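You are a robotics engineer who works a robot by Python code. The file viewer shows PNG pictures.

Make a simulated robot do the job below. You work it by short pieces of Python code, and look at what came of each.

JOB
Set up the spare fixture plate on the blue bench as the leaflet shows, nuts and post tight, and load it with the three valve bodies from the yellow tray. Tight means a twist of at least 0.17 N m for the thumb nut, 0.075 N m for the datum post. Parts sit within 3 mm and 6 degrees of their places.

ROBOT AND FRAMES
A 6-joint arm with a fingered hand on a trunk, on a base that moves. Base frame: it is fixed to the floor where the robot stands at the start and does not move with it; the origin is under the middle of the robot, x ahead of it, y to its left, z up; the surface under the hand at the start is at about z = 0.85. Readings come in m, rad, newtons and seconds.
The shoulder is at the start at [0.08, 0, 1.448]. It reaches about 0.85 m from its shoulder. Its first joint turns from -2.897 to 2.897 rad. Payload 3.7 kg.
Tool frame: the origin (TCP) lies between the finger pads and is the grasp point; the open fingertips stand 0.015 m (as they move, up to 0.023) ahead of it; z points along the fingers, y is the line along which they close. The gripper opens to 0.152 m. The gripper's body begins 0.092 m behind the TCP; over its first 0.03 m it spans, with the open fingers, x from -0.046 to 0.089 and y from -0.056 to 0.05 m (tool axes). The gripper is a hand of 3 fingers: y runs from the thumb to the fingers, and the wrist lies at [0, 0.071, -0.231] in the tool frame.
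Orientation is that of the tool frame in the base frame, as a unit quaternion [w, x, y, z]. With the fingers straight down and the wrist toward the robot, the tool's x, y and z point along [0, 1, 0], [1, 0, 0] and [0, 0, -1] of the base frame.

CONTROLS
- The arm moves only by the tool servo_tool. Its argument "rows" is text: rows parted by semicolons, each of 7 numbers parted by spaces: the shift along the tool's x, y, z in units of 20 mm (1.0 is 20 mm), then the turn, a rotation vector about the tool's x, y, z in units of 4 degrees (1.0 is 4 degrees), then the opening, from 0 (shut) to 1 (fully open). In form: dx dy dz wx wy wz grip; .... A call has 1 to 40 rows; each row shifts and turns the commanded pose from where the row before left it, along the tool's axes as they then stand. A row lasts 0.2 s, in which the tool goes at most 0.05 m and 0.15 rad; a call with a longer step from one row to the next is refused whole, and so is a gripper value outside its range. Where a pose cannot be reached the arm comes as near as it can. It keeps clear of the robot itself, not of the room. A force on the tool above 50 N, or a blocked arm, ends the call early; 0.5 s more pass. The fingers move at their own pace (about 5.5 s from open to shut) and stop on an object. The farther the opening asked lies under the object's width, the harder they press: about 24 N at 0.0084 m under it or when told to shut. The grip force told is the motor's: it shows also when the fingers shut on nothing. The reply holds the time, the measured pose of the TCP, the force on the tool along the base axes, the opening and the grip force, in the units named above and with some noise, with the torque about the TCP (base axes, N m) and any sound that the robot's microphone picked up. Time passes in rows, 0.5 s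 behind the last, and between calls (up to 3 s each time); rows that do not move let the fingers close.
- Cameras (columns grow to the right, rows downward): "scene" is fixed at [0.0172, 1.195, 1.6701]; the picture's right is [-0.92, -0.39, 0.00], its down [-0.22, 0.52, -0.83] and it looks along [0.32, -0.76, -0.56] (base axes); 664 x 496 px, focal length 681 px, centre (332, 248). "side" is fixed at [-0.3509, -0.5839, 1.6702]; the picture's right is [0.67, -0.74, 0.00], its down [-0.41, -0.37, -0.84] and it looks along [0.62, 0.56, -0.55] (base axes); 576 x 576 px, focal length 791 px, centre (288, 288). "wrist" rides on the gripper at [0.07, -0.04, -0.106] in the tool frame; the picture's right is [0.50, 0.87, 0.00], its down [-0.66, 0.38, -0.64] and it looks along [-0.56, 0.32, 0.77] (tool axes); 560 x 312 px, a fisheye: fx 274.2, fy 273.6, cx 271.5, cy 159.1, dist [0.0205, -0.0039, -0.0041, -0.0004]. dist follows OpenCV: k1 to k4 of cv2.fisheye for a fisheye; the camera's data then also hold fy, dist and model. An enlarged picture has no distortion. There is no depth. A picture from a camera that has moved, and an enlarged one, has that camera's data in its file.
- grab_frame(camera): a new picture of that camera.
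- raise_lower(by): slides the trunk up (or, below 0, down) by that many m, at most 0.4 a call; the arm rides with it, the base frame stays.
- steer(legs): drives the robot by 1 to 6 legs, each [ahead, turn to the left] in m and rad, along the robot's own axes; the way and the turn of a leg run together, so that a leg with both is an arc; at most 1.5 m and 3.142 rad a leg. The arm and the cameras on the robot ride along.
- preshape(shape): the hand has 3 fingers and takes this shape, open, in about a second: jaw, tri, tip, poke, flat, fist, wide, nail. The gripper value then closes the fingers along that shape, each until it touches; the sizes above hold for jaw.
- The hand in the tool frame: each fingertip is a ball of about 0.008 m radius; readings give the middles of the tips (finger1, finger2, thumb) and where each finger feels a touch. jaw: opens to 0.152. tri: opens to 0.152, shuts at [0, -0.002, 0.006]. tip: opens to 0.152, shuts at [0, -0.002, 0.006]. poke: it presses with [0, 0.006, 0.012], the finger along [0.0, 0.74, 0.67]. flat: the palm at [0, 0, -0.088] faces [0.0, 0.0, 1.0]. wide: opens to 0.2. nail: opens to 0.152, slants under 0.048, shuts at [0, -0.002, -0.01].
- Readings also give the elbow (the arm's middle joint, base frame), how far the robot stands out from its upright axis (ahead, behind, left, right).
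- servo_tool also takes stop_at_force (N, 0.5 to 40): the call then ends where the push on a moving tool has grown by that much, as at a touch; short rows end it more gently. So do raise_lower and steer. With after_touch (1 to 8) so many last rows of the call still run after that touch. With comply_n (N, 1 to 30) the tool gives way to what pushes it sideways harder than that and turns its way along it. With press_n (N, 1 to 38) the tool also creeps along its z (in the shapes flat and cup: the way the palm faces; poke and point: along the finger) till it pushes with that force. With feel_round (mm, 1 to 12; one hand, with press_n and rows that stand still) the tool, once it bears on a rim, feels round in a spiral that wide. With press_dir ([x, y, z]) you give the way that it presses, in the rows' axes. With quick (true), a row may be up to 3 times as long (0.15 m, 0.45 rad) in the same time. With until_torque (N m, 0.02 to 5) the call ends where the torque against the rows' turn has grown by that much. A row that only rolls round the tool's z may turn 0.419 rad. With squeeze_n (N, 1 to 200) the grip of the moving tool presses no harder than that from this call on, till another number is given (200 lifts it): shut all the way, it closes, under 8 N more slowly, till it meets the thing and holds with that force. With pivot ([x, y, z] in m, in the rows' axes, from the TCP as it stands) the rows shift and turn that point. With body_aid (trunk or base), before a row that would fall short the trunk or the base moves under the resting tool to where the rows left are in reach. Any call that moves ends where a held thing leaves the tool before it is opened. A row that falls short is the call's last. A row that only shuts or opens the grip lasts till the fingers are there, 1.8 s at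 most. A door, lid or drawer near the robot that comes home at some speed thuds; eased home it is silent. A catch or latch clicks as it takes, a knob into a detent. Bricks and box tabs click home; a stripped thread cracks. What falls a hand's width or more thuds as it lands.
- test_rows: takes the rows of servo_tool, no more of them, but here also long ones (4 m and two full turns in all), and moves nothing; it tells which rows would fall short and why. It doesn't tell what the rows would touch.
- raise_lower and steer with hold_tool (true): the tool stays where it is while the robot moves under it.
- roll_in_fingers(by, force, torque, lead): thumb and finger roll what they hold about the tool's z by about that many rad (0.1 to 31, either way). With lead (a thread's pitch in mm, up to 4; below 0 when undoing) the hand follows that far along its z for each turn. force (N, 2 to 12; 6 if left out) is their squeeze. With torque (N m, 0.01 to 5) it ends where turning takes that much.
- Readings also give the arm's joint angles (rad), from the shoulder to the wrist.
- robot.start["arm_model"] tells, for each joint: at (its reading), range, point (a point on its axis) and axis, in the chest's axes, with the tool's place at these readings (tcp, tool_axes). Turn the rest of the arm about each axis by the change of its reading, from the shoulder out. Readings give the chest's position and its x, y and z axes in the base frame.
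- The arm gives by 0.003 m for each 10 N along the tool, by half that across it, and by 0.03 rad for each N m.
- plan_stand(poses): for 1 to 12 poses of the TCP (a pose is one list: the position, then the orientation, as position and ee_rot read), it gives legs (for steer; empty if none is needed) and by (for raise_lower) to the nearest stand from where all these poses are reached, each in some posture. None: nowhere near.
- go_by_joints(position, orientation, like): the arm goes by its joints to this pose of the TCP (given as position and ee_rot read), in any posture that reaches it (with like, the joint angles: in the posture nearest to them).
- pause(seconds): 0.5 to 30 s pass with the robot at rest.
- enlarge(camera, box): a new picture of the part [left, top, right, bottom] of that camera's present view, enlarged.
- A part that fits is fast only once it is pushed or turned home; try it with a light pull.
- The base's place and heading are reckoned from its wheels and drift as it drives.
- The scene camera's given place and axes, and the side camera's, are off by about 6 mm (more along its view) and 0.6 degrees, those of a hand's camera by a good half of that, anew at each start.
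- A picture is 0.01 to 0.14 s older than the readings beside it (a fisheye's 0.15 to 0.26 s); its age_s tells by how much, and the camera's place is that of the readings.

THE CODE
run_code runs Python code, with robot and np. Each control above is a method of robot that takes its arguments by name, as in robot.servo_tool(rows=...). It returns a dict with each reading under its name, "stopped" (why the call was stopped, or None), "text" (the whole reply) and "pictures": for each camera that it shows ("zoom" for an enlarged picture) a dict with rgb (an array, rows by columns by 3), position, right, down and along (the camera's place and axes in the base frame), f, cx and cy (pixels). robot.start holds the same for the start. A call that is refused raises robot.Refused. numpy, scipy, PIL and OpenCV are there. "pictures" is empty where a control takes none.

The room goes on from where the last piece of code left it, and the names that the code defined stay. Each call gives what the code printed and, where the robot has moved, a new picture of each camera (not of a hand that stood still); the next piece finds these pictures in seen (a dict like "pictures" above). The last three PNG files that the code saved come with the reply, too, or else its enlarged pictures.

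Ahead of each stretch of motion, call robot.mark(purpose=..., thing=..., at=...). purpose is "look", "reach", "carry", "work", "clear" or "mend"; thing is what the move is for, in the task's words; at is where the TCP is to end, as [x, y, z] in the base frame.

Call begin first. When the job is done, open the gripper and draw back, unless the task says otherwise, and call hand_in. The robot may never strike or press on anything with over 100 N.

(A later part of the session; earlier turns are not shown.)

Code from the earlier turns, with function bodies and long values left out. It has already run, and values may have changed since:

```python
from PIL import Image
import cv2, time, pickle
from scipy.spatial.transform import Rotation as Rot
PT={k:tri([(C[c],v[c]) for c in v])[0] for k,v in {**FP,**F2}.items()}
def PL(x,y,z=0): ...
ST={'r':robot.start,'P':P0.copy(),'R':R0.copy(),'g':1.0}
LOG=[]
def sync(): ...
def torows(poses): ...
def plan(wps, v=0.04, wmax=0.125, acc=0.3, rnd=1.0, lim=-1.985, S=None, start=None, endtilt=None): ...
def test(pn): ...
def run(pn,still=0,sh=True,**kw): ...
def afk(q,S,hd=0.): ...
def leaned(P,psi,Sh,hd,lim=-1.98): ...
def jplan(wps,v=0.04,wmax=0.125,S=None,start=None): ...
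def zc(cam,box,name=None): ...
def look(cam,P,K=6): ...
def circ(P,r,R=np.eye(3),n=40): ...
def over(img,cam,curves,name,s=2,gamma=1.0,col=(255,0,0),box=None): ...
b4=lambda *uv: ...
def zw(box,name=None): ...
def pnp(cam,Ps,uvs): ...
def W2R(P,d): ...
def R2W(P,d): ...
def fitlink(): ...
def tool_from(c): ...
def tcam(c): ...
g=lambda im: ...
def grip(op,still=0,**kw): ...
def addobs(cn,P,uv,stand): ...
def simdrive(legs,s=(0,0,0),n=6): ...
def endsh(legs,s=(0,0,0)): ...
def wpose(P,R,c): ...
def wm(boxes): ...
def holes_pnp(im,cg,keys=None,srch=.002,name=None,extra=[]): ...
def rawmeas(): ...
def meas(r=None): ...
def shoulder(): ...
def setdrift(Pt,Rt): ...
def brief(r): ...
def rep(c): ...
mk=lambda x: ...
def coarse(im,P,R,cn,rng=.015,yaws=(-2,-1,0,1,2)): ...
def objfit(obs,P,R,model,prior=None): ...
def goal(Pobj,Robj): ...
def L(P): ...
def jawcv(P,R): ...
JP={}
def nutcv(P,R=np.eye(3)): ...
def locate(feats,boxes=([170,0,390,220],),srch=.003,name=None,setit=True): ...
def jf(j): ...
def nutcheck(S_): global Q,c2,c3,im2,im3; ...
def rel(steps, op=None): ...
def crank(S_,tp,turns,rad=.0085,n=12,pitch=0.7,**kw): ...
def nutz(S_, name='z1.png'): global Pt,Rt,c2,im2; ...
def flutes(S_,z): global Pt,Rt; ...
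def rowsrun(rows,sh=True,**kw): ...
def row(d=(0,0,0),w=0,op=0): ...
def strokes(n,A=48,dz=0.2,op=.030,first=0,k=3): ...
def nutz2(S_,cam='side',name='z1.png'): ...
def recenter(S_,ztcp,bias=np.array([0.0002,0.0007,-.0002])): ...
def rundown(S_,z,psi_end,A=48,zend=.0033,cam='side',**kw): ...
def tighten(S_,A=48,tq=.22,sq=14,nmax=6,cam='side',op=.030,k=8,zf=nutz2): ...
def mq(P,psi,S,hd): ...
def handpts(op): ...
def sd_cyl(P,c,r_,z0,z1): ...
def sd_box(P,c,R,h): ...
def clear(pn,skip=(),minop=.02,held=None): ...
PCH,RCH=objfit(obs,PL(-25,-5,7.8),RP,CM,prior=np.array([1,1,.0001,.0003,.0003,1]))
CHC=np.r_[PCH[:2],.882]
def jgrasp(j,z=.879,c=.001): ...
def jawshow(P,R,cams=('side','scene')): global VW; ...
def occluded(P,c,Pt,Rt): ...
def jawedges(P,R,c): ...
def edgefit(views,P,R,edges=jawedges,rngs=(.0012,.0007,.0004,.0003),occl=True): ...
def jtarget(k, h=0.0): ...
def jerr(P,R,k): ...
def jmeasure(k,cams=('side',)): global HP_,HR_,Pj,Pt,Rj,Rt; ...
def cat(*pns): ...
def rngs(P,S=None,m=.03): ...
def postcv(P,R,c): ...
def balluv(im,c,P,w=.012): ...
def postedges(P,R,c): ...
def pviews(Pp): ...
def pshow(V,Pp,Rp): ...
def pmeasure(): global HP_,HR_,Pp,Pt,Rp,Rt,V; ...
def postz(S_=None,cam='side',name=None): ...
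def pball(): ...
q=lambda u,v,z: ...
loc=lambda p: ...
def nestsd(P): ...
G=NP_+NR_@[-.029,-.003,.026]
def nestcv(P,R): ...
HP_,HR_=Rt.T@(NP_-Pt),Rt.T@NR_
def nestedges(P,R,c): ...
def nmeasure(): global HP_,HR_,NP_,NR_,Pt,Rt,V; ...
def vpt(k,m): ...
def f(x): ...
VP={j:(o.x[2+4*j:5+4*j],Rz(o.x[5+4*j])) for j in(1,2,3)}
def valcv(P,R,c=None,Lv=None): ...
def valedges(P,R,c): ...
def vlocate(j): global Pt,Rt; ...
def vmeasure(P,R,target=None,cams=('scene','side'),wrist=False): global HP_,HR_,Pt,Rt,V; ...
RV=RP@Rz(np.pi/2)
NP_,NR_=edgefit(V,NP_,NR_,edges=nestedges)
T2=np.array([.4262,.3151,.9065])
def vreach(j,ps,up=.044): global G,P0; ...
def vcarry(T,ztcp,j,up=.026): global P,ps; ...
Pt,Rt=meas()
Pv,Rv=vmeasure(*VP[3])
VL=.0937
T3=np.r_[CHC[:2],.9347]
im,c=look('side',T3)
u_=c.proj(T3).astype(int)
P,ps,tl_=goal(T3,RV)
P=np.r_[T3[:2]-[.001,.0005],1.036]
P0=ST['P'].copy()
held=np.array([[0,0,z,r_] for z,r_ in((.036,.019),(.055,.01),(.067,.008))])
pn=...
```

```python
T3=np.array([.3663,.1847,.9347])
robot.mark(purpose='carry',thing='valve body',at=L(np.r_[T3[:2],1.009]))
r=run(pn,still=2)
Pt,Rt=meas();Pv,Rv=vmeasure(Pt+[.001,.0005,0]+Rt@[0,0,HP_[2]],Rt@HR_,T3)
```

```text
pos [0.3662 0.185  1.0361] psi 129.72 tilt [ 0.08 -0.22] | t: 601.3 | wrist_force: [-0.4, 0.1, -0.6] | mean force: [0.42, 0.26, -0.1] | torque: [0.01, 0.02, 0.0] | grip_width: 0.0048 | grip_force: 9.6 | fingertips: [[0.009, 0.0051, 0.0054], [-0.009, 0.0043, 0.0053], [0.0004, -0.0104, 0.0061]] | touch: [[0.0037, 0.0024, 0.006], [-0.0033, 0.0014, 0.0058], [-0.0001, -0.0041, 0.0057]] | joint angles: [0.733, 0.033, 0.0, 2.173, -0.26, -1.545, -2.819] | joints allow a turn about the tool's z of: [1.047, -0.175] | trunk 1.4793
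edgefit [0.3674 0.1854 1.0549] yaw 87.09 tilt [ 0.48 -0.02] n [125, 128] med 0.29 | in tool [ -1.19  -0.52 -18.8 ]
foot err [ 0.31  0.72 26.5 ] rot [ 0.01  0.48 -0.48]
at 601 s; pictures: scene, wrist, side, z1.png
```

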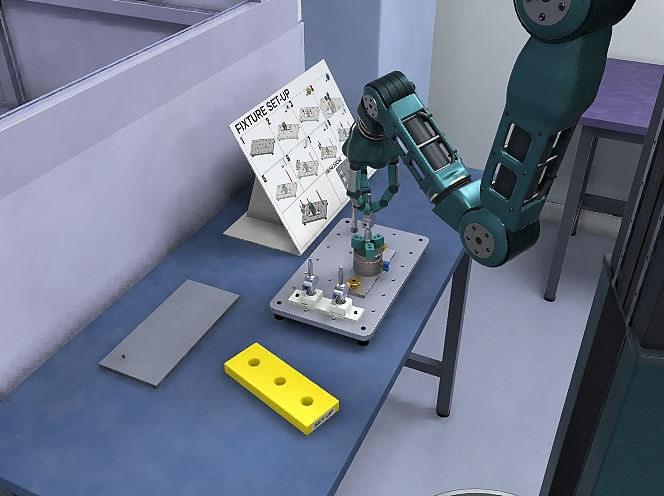

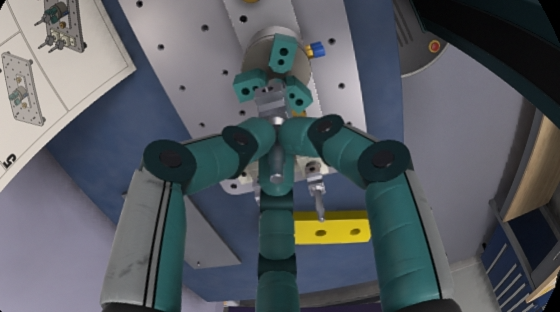

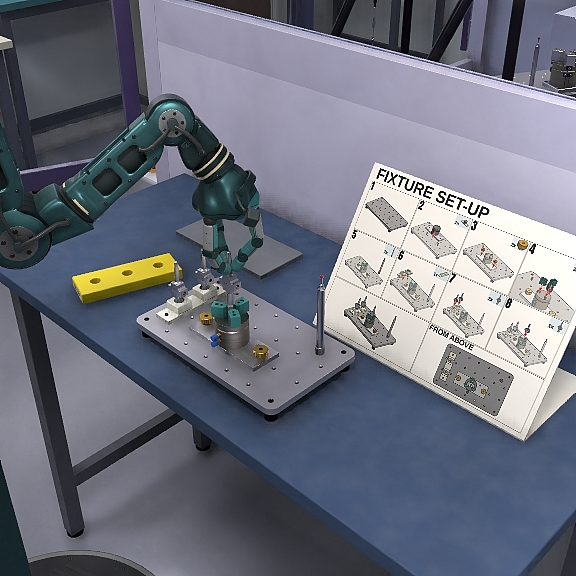

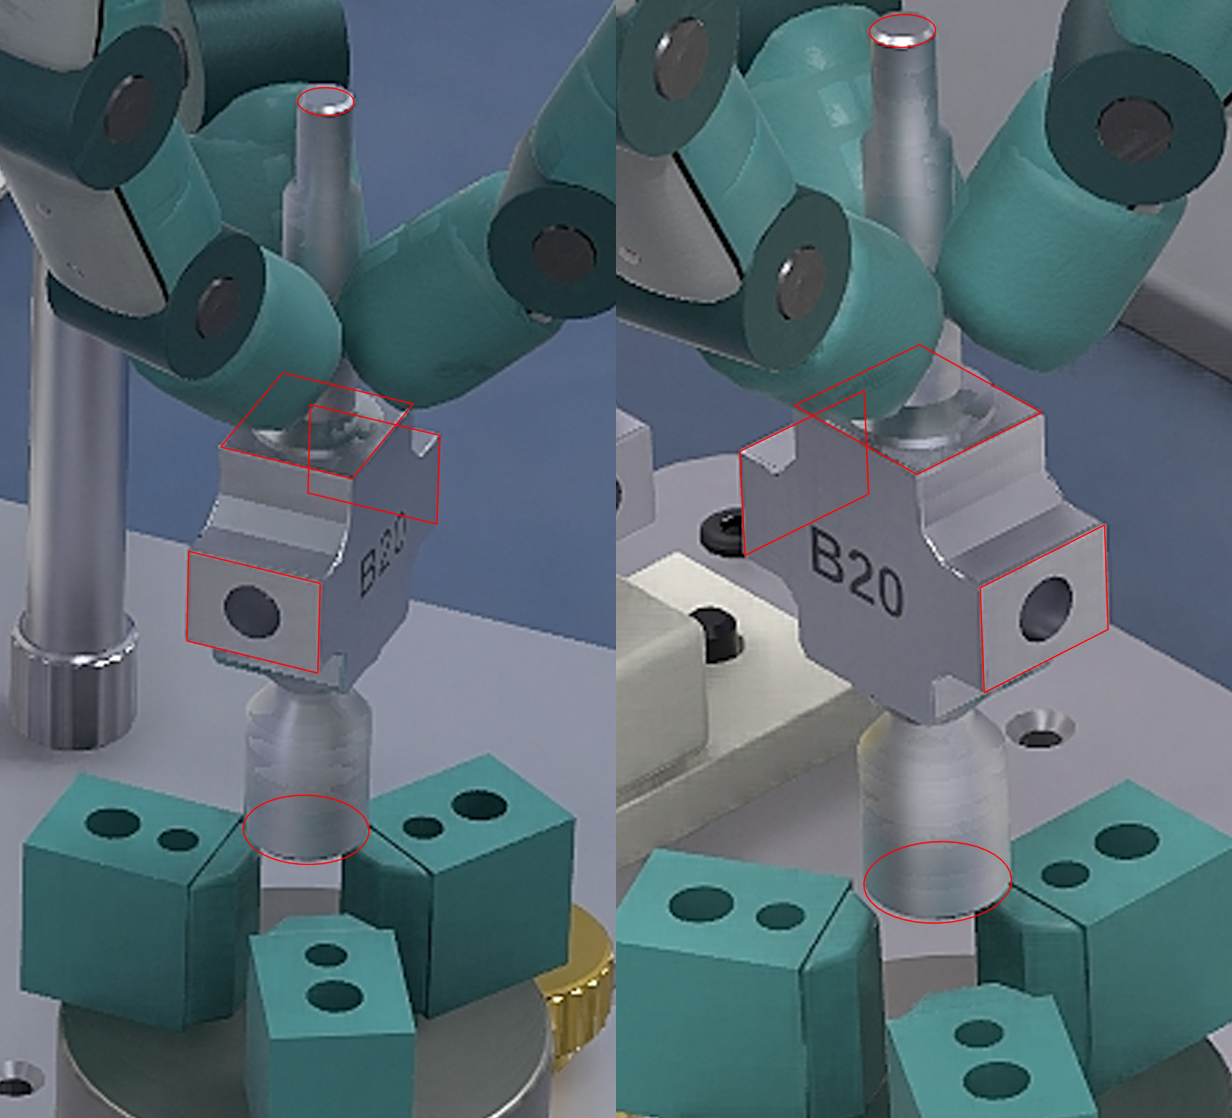

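```python
r=run(rel([(-.3,-.7,-3.5,2,.5),(0,0,-2.5,2)]),still=1)
Pt,Rt=meas();Pv,Rv=vmeasure(Pt+Rt@HP_,Rt@HR_,T3)
e=(Pv-Rv[:,2]*VL-T3)*1000
if np.hypot(*e[:2])<1.3:
    r=run(rel([(-e[0]*.7,-e[1]*.7,-.5,1),(0,0,-4,4),(0,0,-11,4),(0,0,-e[2]+15.5-2.5,6)]),still=2,stop_at_force=4)
    Pt,Rt=meas();Pv,Rv=vmeasure(Pt+Rt@HP_,Rt@HR_,T3)
```

```text
pos [0.3665 0.1842 1.029 ] psi 130.34 tilt [-0.08  0.22] | t: 602.4 | wrist_force: [-0.5, -0.9, -0.1] | torque: [-0.03, -0.02, -0.03] | grip_width: 0.0048 | grip_force: 10.3 | fingertips: [[0.009, 0.0051, 0.0054], [-0.009, 0.0043, 0.0053], [0.0004, -0.0104, 0.0061]] | touch: [[0.0043, 0.0025, 0.0055], [-0.0024, 0.0023, 0.0061], [-0.0006, -0.0034, 0.0064]] | joint angles: [0.744, 0.03, 0.0, 2.152, -0.244, -1.525, -2.827] | joints allow a turn about the tool's z of: [1.047, -0.175] | trunk 1.4793
edgefit [0.3673 0.1838 1.0486] yaw 87.55 tilt [ 0.71 -0.47] n [124, 126] med 0.28 | in tool [ -0.42  -0.79 -19.61]
foot err [-0.12 -0.17 20.21] rot [ 0.47  0.71 -0.02]
pos [0.366  0.1839 1.0091] psi 130.34 tilt [-0.04  0.11] | t: 606.2 | wrist_force: [-0.5, -0.7, 1.1] | torque: [0.0, 0.05, 0.0] | grip_width: 0.0049 | grip_force: 10.1 | fingertips: [[0.009, 0.0051, 0.0054], [-0.009, 0.0043, 0.0053], [0.0004, -0.0104, 0.0061]] | touch: [[0.0044, 0.0022, 0.006], [-0.0035, 0.0024, 0.0056], [0.0001, -0.0036, 0.0059]] | joint angles: [0.744, 0.003, 0.0, 2.098, -0.246, -1.447, -2.806] | joints allow a turn about the tool's z of: [1.047, -0.175] | stopped in row 16: the force on the tool changed by as much as was asked; the commanded pose now lies on the row's line, as far along as the tool got | trunk 1.4792
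STOPPED stopped in row 16: the force on the tool changed by as much as was asked; the commanded pose now lies on the row's line, as far along as the tool got
edgefit [0.3674 0.1837 1.0288] yaw 87.49 tilt [ 0.56 -0.42] n [115, 115] med 0.28 | in tool [ -1.    -0.99 -19.65]
foot err [ 0.18 -0.3   0.36] rot [ 0.42  0.56 -0.09]
at 606 s; pictures: scene, wrist, side, z1.png
```

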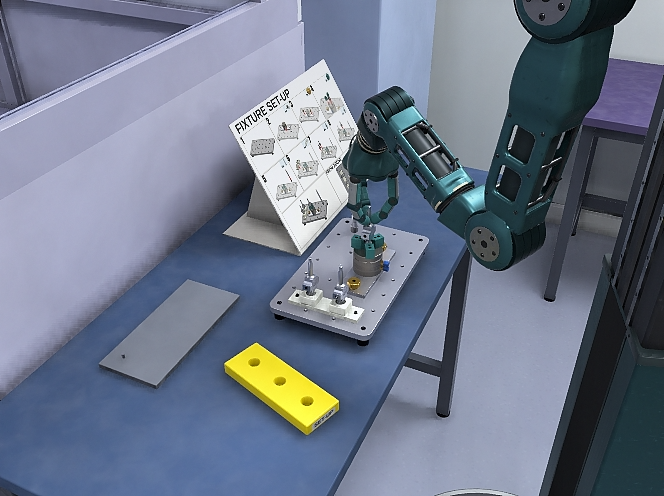

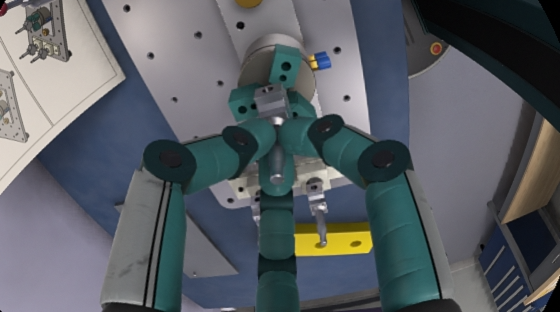

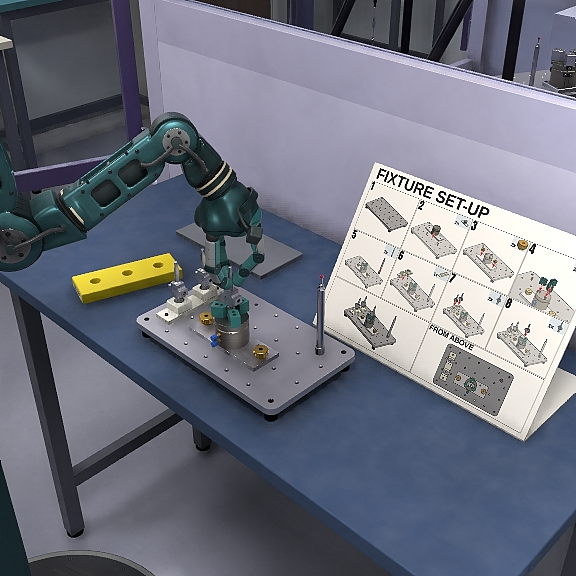

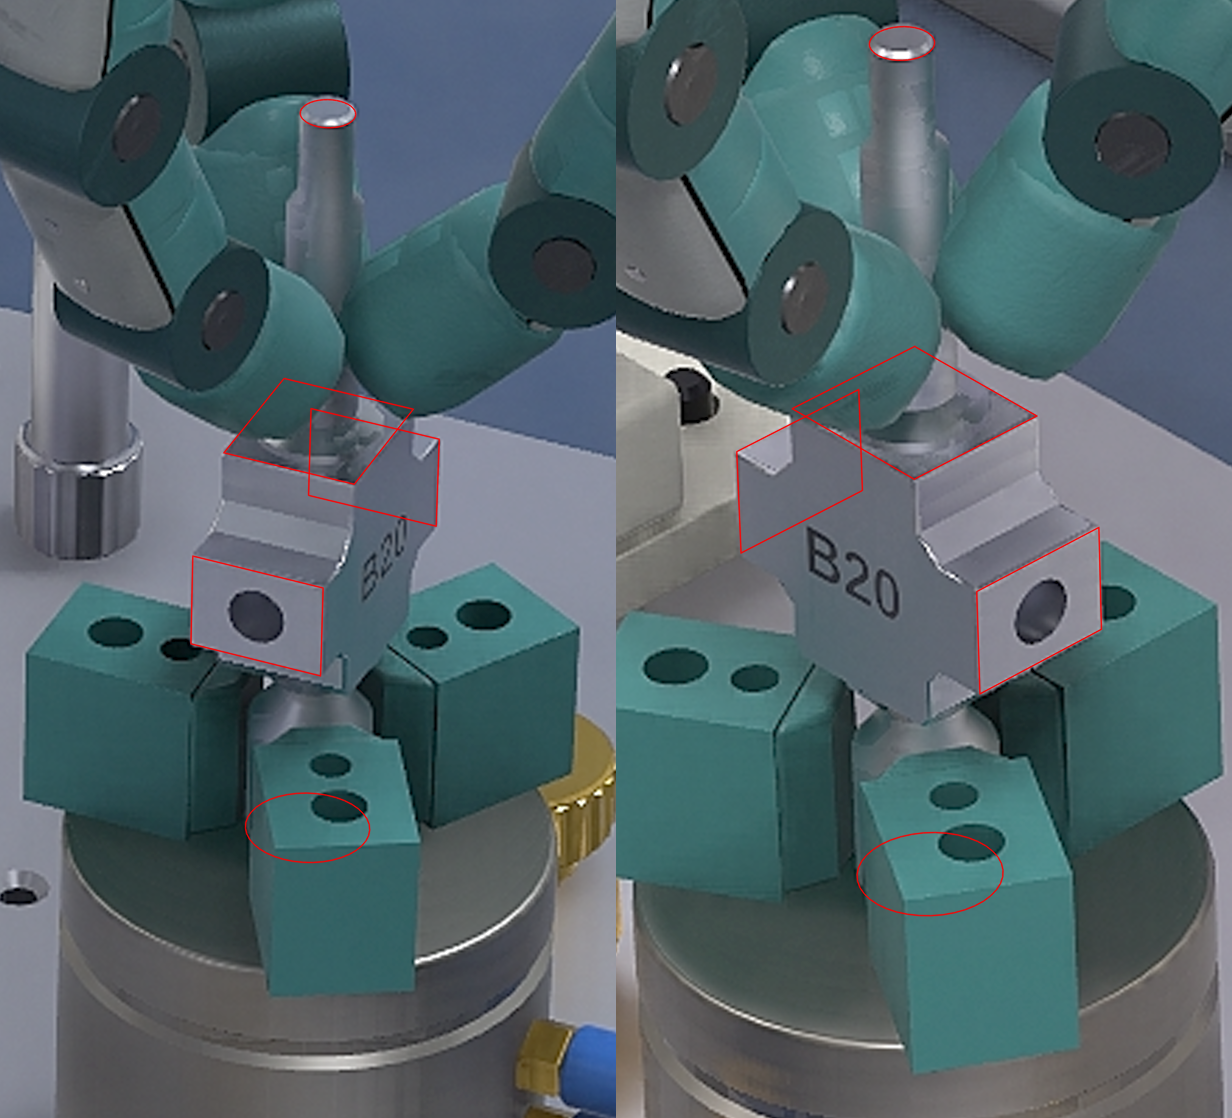

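```python
E=np.array([.30,.19,1.15]);P0=ST['P'].copy()
pn=plan([(P0+[0,0,.05],None,None,.018),(E,None,.05,.03)],start=(ST['P'],ST['R'],.030/.152),rnd=1.2);ok=clear(pn)>0;tx=robot.test_rows(rows=torows(pn['poses']))['text'];print(tx)
robot.mark(purpose='clear',thing='valve body',at=L(E))
r=grip(.030,still=1)
Pv,Rv=vmeasure(Pv,Rv,T3);PT['v3top']=Pv.copy();VP[3]=(Pv,Rv)
if ok and tx.startswith('every') and np.degrees(Rot.from_matrix(Rv@RV.T).magnitude())<3 and clear(pn)>0:
    r=run(pn,still=1)
```

```text
clearance {}
joint margin -0.096 rows 9 max tilt 5.4
would fall short: row 8 (row 8: joint 3, 5, 6 at its end (1 is at the shoulder); short by 0.016 m and 0.052 rad; no clear posture reaches the last pose from here; it does with the base -0.1 m ahead and 0.0 to the left; with body_aid the robot looks for a place from which the rows are in reach)
fingertips at the last pose, as now bent (base frame): [[0.302, 0.181, 1.143], [0.315, 0.192, 1.144], [0.319, 0.175, 1.145]]
pos [0.3661 0.1839 1.0087] psi 130.34 tilt [-0.04  0.11] | t: 607.7 | wrist_force: [-0.7, 0.2, -0.2] | mean force: [0.09, 0.16, 0.41] | torque: [-0.05, 0.01, 0.0] | grip_width: 0.03 | grip_force: 0.1 | fingertips: [[0.0203, 0.0111, 0.0061], [-0.0198, 0.0115, 0.0055], [-0.0002, -0.0232, 0.0055]] | joint angles: [0.744, 0.003, 0.0, 2.098, -0.246, -1.447, -2.806] | joints allow a turn about the tool's z of: [1.047, -0.175] | trunk 1.4793
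edgefit [0.3667 0.1842 1.0288] yaw 87.61 tilt [ 0.05 -0.04] n [116, 120] med 0.38 | in tool [ -0.69  -0.16 -20.07]
foot err [ 0.34 -0.48  0.37] rot [0.04 0.05 0.03]
at 608 s; pictures: scene, wrist, side, z1.png
```

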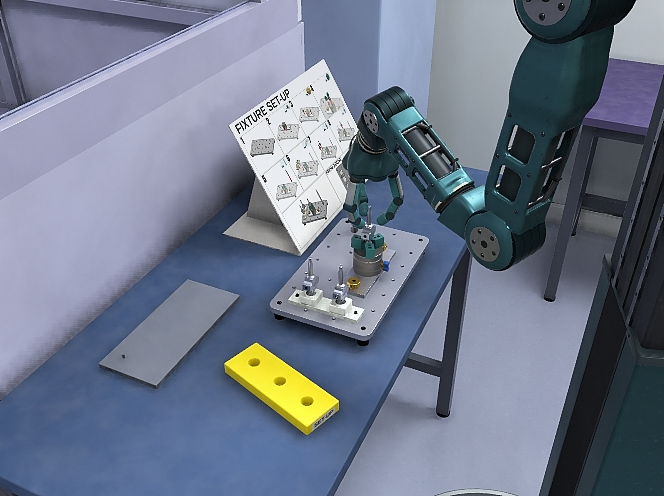

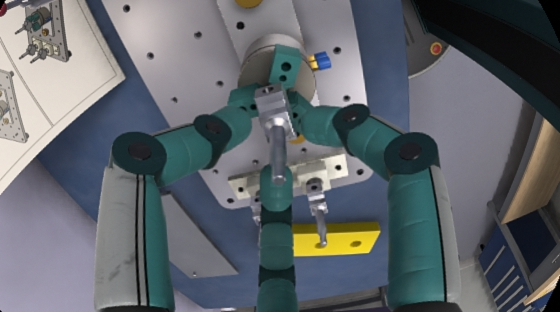

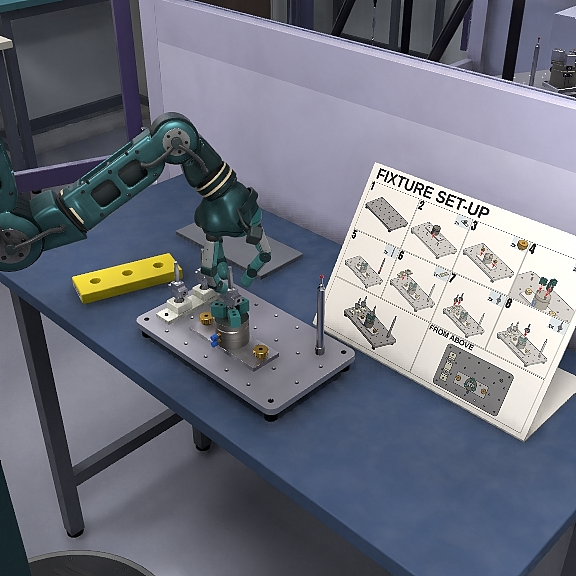

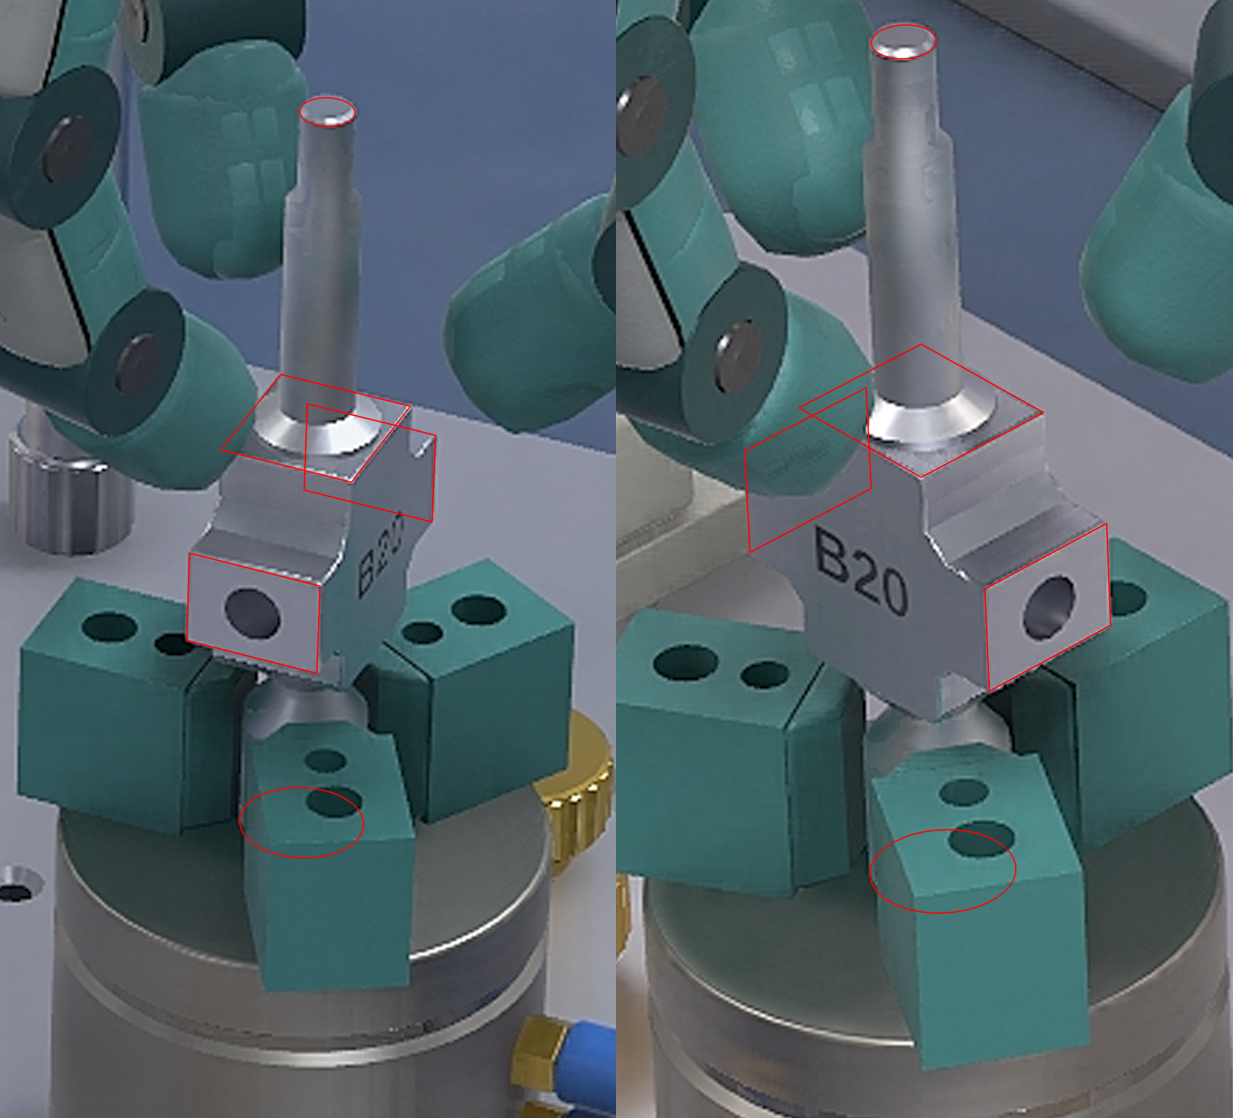

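```python
for E in (np.array([.375,.18,1.15]),np.array([.385,.175,1.15]),np.array([.375,.18,1.125])):
    pn=plan([(P0+[0,0,.05],None,None,.018),(E,None,.07,.03)],rnd=1.2);ok=clear(pn)>0;tx=robot.test_rows(rows=torows(pn['poses']))['text'];print(tx[:60])
    if ok and tx.startswith('every'):
        robot.mark(purpose='clear',thing='valve body',at=L(E));r=run(pn,still=2);break
for j,T in((1,PL(-29,128,8)),(2,PL(29,128,8)),(3,np.r_[CHC[:2],.935])): print('valve',j);VP[j]=vmeasure(*VP[j],T)
V=[look('scene',NP_),look('side',NP_)]
for im,c in V: c.sz=np.array(im.shape[1::-1])
a,b=edgefit(V,NP_,NR_,edges=nestedges);print('nest',((a-PL(0,128,0))*1000).round(2))
V=[look('scene',T3),look('side',T3)]
for j,k in(('1','C'),('2','B'),('3','A')): jerr(*edgefit(V,*JP[j]),k)
postz()
a=robot.enlarge(camera='scene',box=[235,160,475,350])['pictures']['zoom']['rgb'];b=robot.enlarge(camera='side',box=[130,215,400,435])['pictures']['zoom']['rgb']
Image.fromarray(cv2.resize(a,None,fx=2,fy=2,interpolation=cv2.INTER_CUBIC)).save('z2.png');Image.fromarray(cv2.resize(b,None,fx=2.2,fy=2.2,interpolation=cv2.INTER_CUBIC)).save('z3.png')
print([l['text'] for l in LOG if any(w in l['text'].lower() for w in('sound','crack','thud','heard'))])
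```

```text
clearance {'v3': (8, 0, 'th')}
joint margin 0.025 rows 13 max tilt 0.3
every row is in reach
fingertips at the last pose, as now be
pos [0.375  0.1797 1.1494] psi 130.34 tilt [ 0.27 -0.39] | t: 610.8 | wrist_force: [0.2, -0.4, 0.3] | mean force: [-0.18, -0.18, 0.26] | torque: [0.01, -0.03, 0.0] | grip_width: 0.0692 | grip_force: 0.1 | fingertips: [[0.0377, 0.0212, 0.0055], [-0.0367, 0.021, 0.0062], [0.0008, -0.0431, 0.0059]] | joint angles: [0.737, 0.305, 0.0, 2.358, -0.276, -1.983, -2.948] | joints allow a turn about the tool's z of: [0.175, 0.0] | trunk 1.4793
valve 1
edgefit [0.3682 0.3175 0.9838] yaw 86.99 tilt [-0.    0.01] n [127, 126] med 0.38 | in tool [-84.21 110.81 164.63]
foot err [0.51 0.3  0.1 ] rot [-0.01 -0.   -0.59]
valve 2
edgefit [0.4268 0.3149 0.9838] yaw 86.96 tilt [0.   0.11] n [128, 128] med 0.31 | in tool [-127.18   70.84  164.93]
foot err [ 1.18 -0.06  0.08] rot [-0.11  0.   -0.61]
valve 3
edgefit [0.3666 0.1841 1.0288] yaw 87.61 tilt [-0.03 -0.07] n [133, 139] med 0.33 | in tool [  3.44   9.81 120.56]
foot err [ 0.53 -0.59  0.07] rot [ 0.07 -0.04  0.03]
edgefit [0.3972 0.3164 0.8818] yaw -2.40 tilt [-0.06 -0.56] n [173, 153] med 0.29 | in tool [-105.63   92.03  266.72]
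nest [ 0.49  0.41 -0.16]
edgefit [0.3533 0.1644 0.9549] yaw 57.30 tilt [-0.18 -0.31] n [140, 171] med 0.10 | in tool [ 26.32   3.97 194.48]
foot errors big/small [array([0.51, 0.23, 0.18]), array([0.49, 0.24, 0.23])] rot [ 0.31 -0.18  0.15]
edgefit [0.3553 0.2064 0.9549] yaw -63.06 tilt [-0.15 -0.2 ] n [176, 140] med 0.10 | in tool [ -2.44  34.73 194.2 ]
foot errors big/small [array([ 0.39, -0.13,  0.18]), array([ 0.37, -0.15,  0.17])] rot [ 0.2  -0.15 -0.21]
edgefit [0.3904 0.1836 0.9549] yaw 177.62 tilt [ 0.03 -0.07] n [141, 114] med 0.10 | in tool [-14.48  -5.4  194.51]
foot errors big/small [array([-0.16,  0.05,  0.19]), array([-0.16, -0.02,  0.19])] rot [0.07 0.03 0.46]
post gap 0.34 mm
[]
at 611 s; pictures: scene, wrist, side, z1.png, z2.png, z3.png
```

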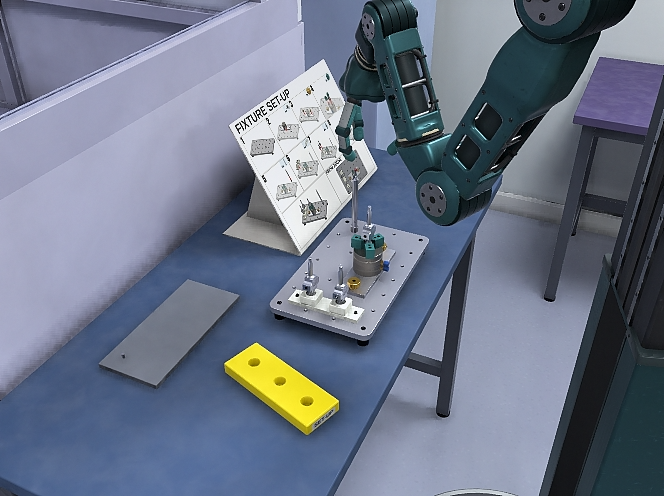

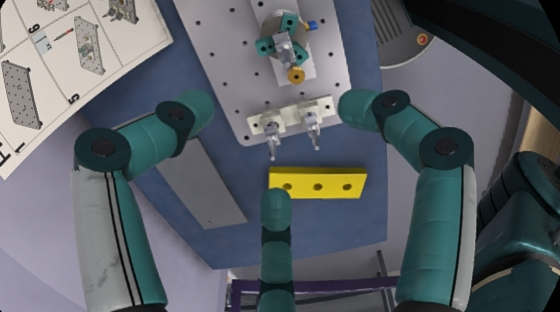

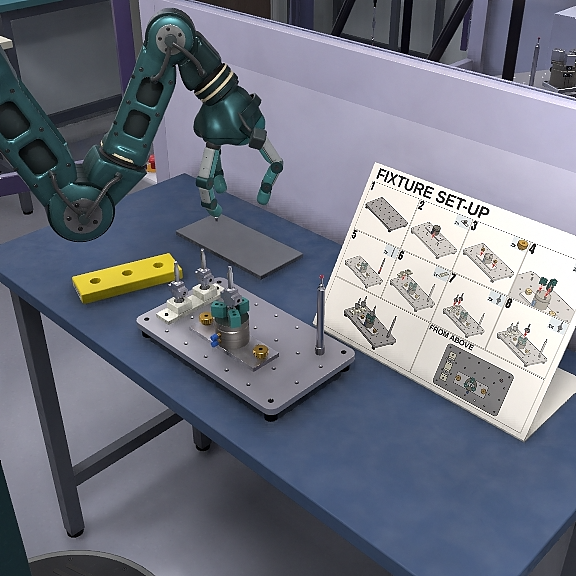

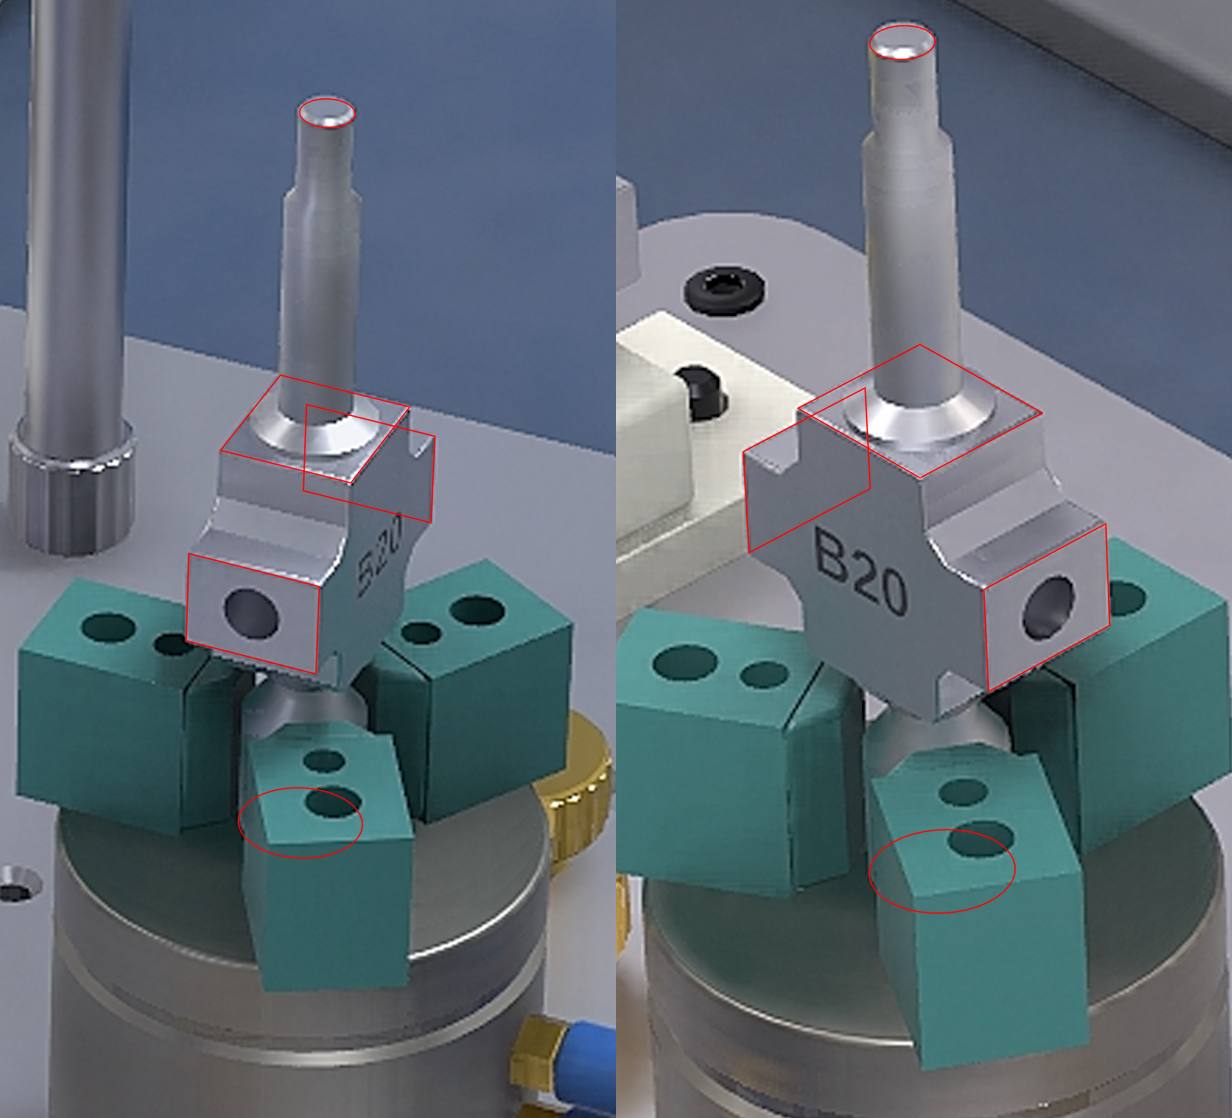

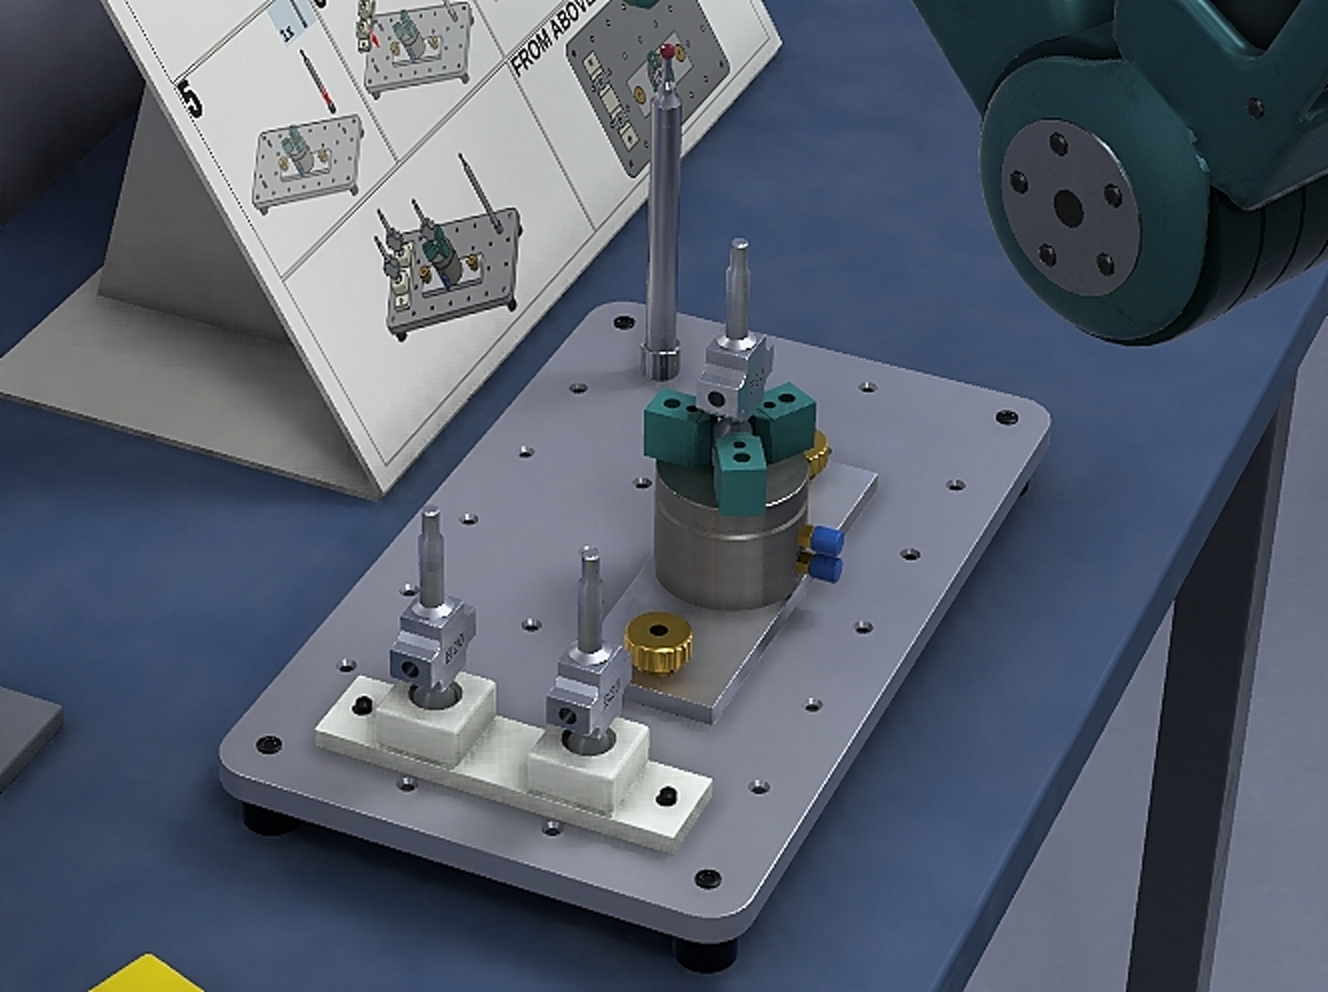

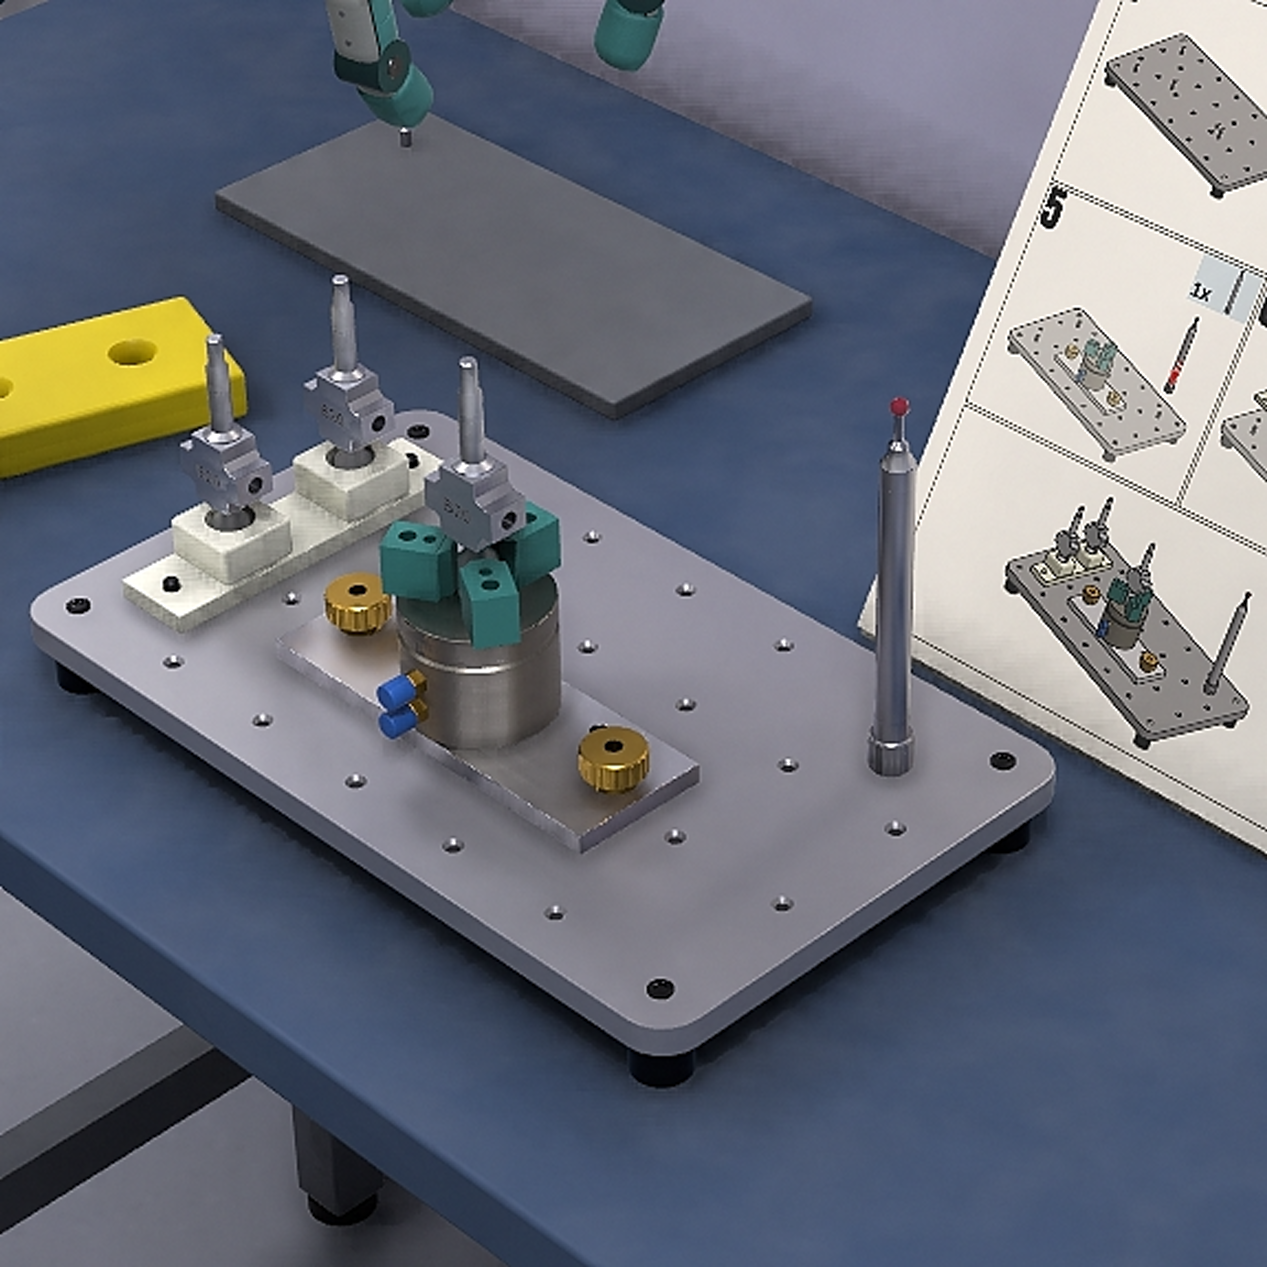

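Request:
hand_in()

```text
Handed in.
```

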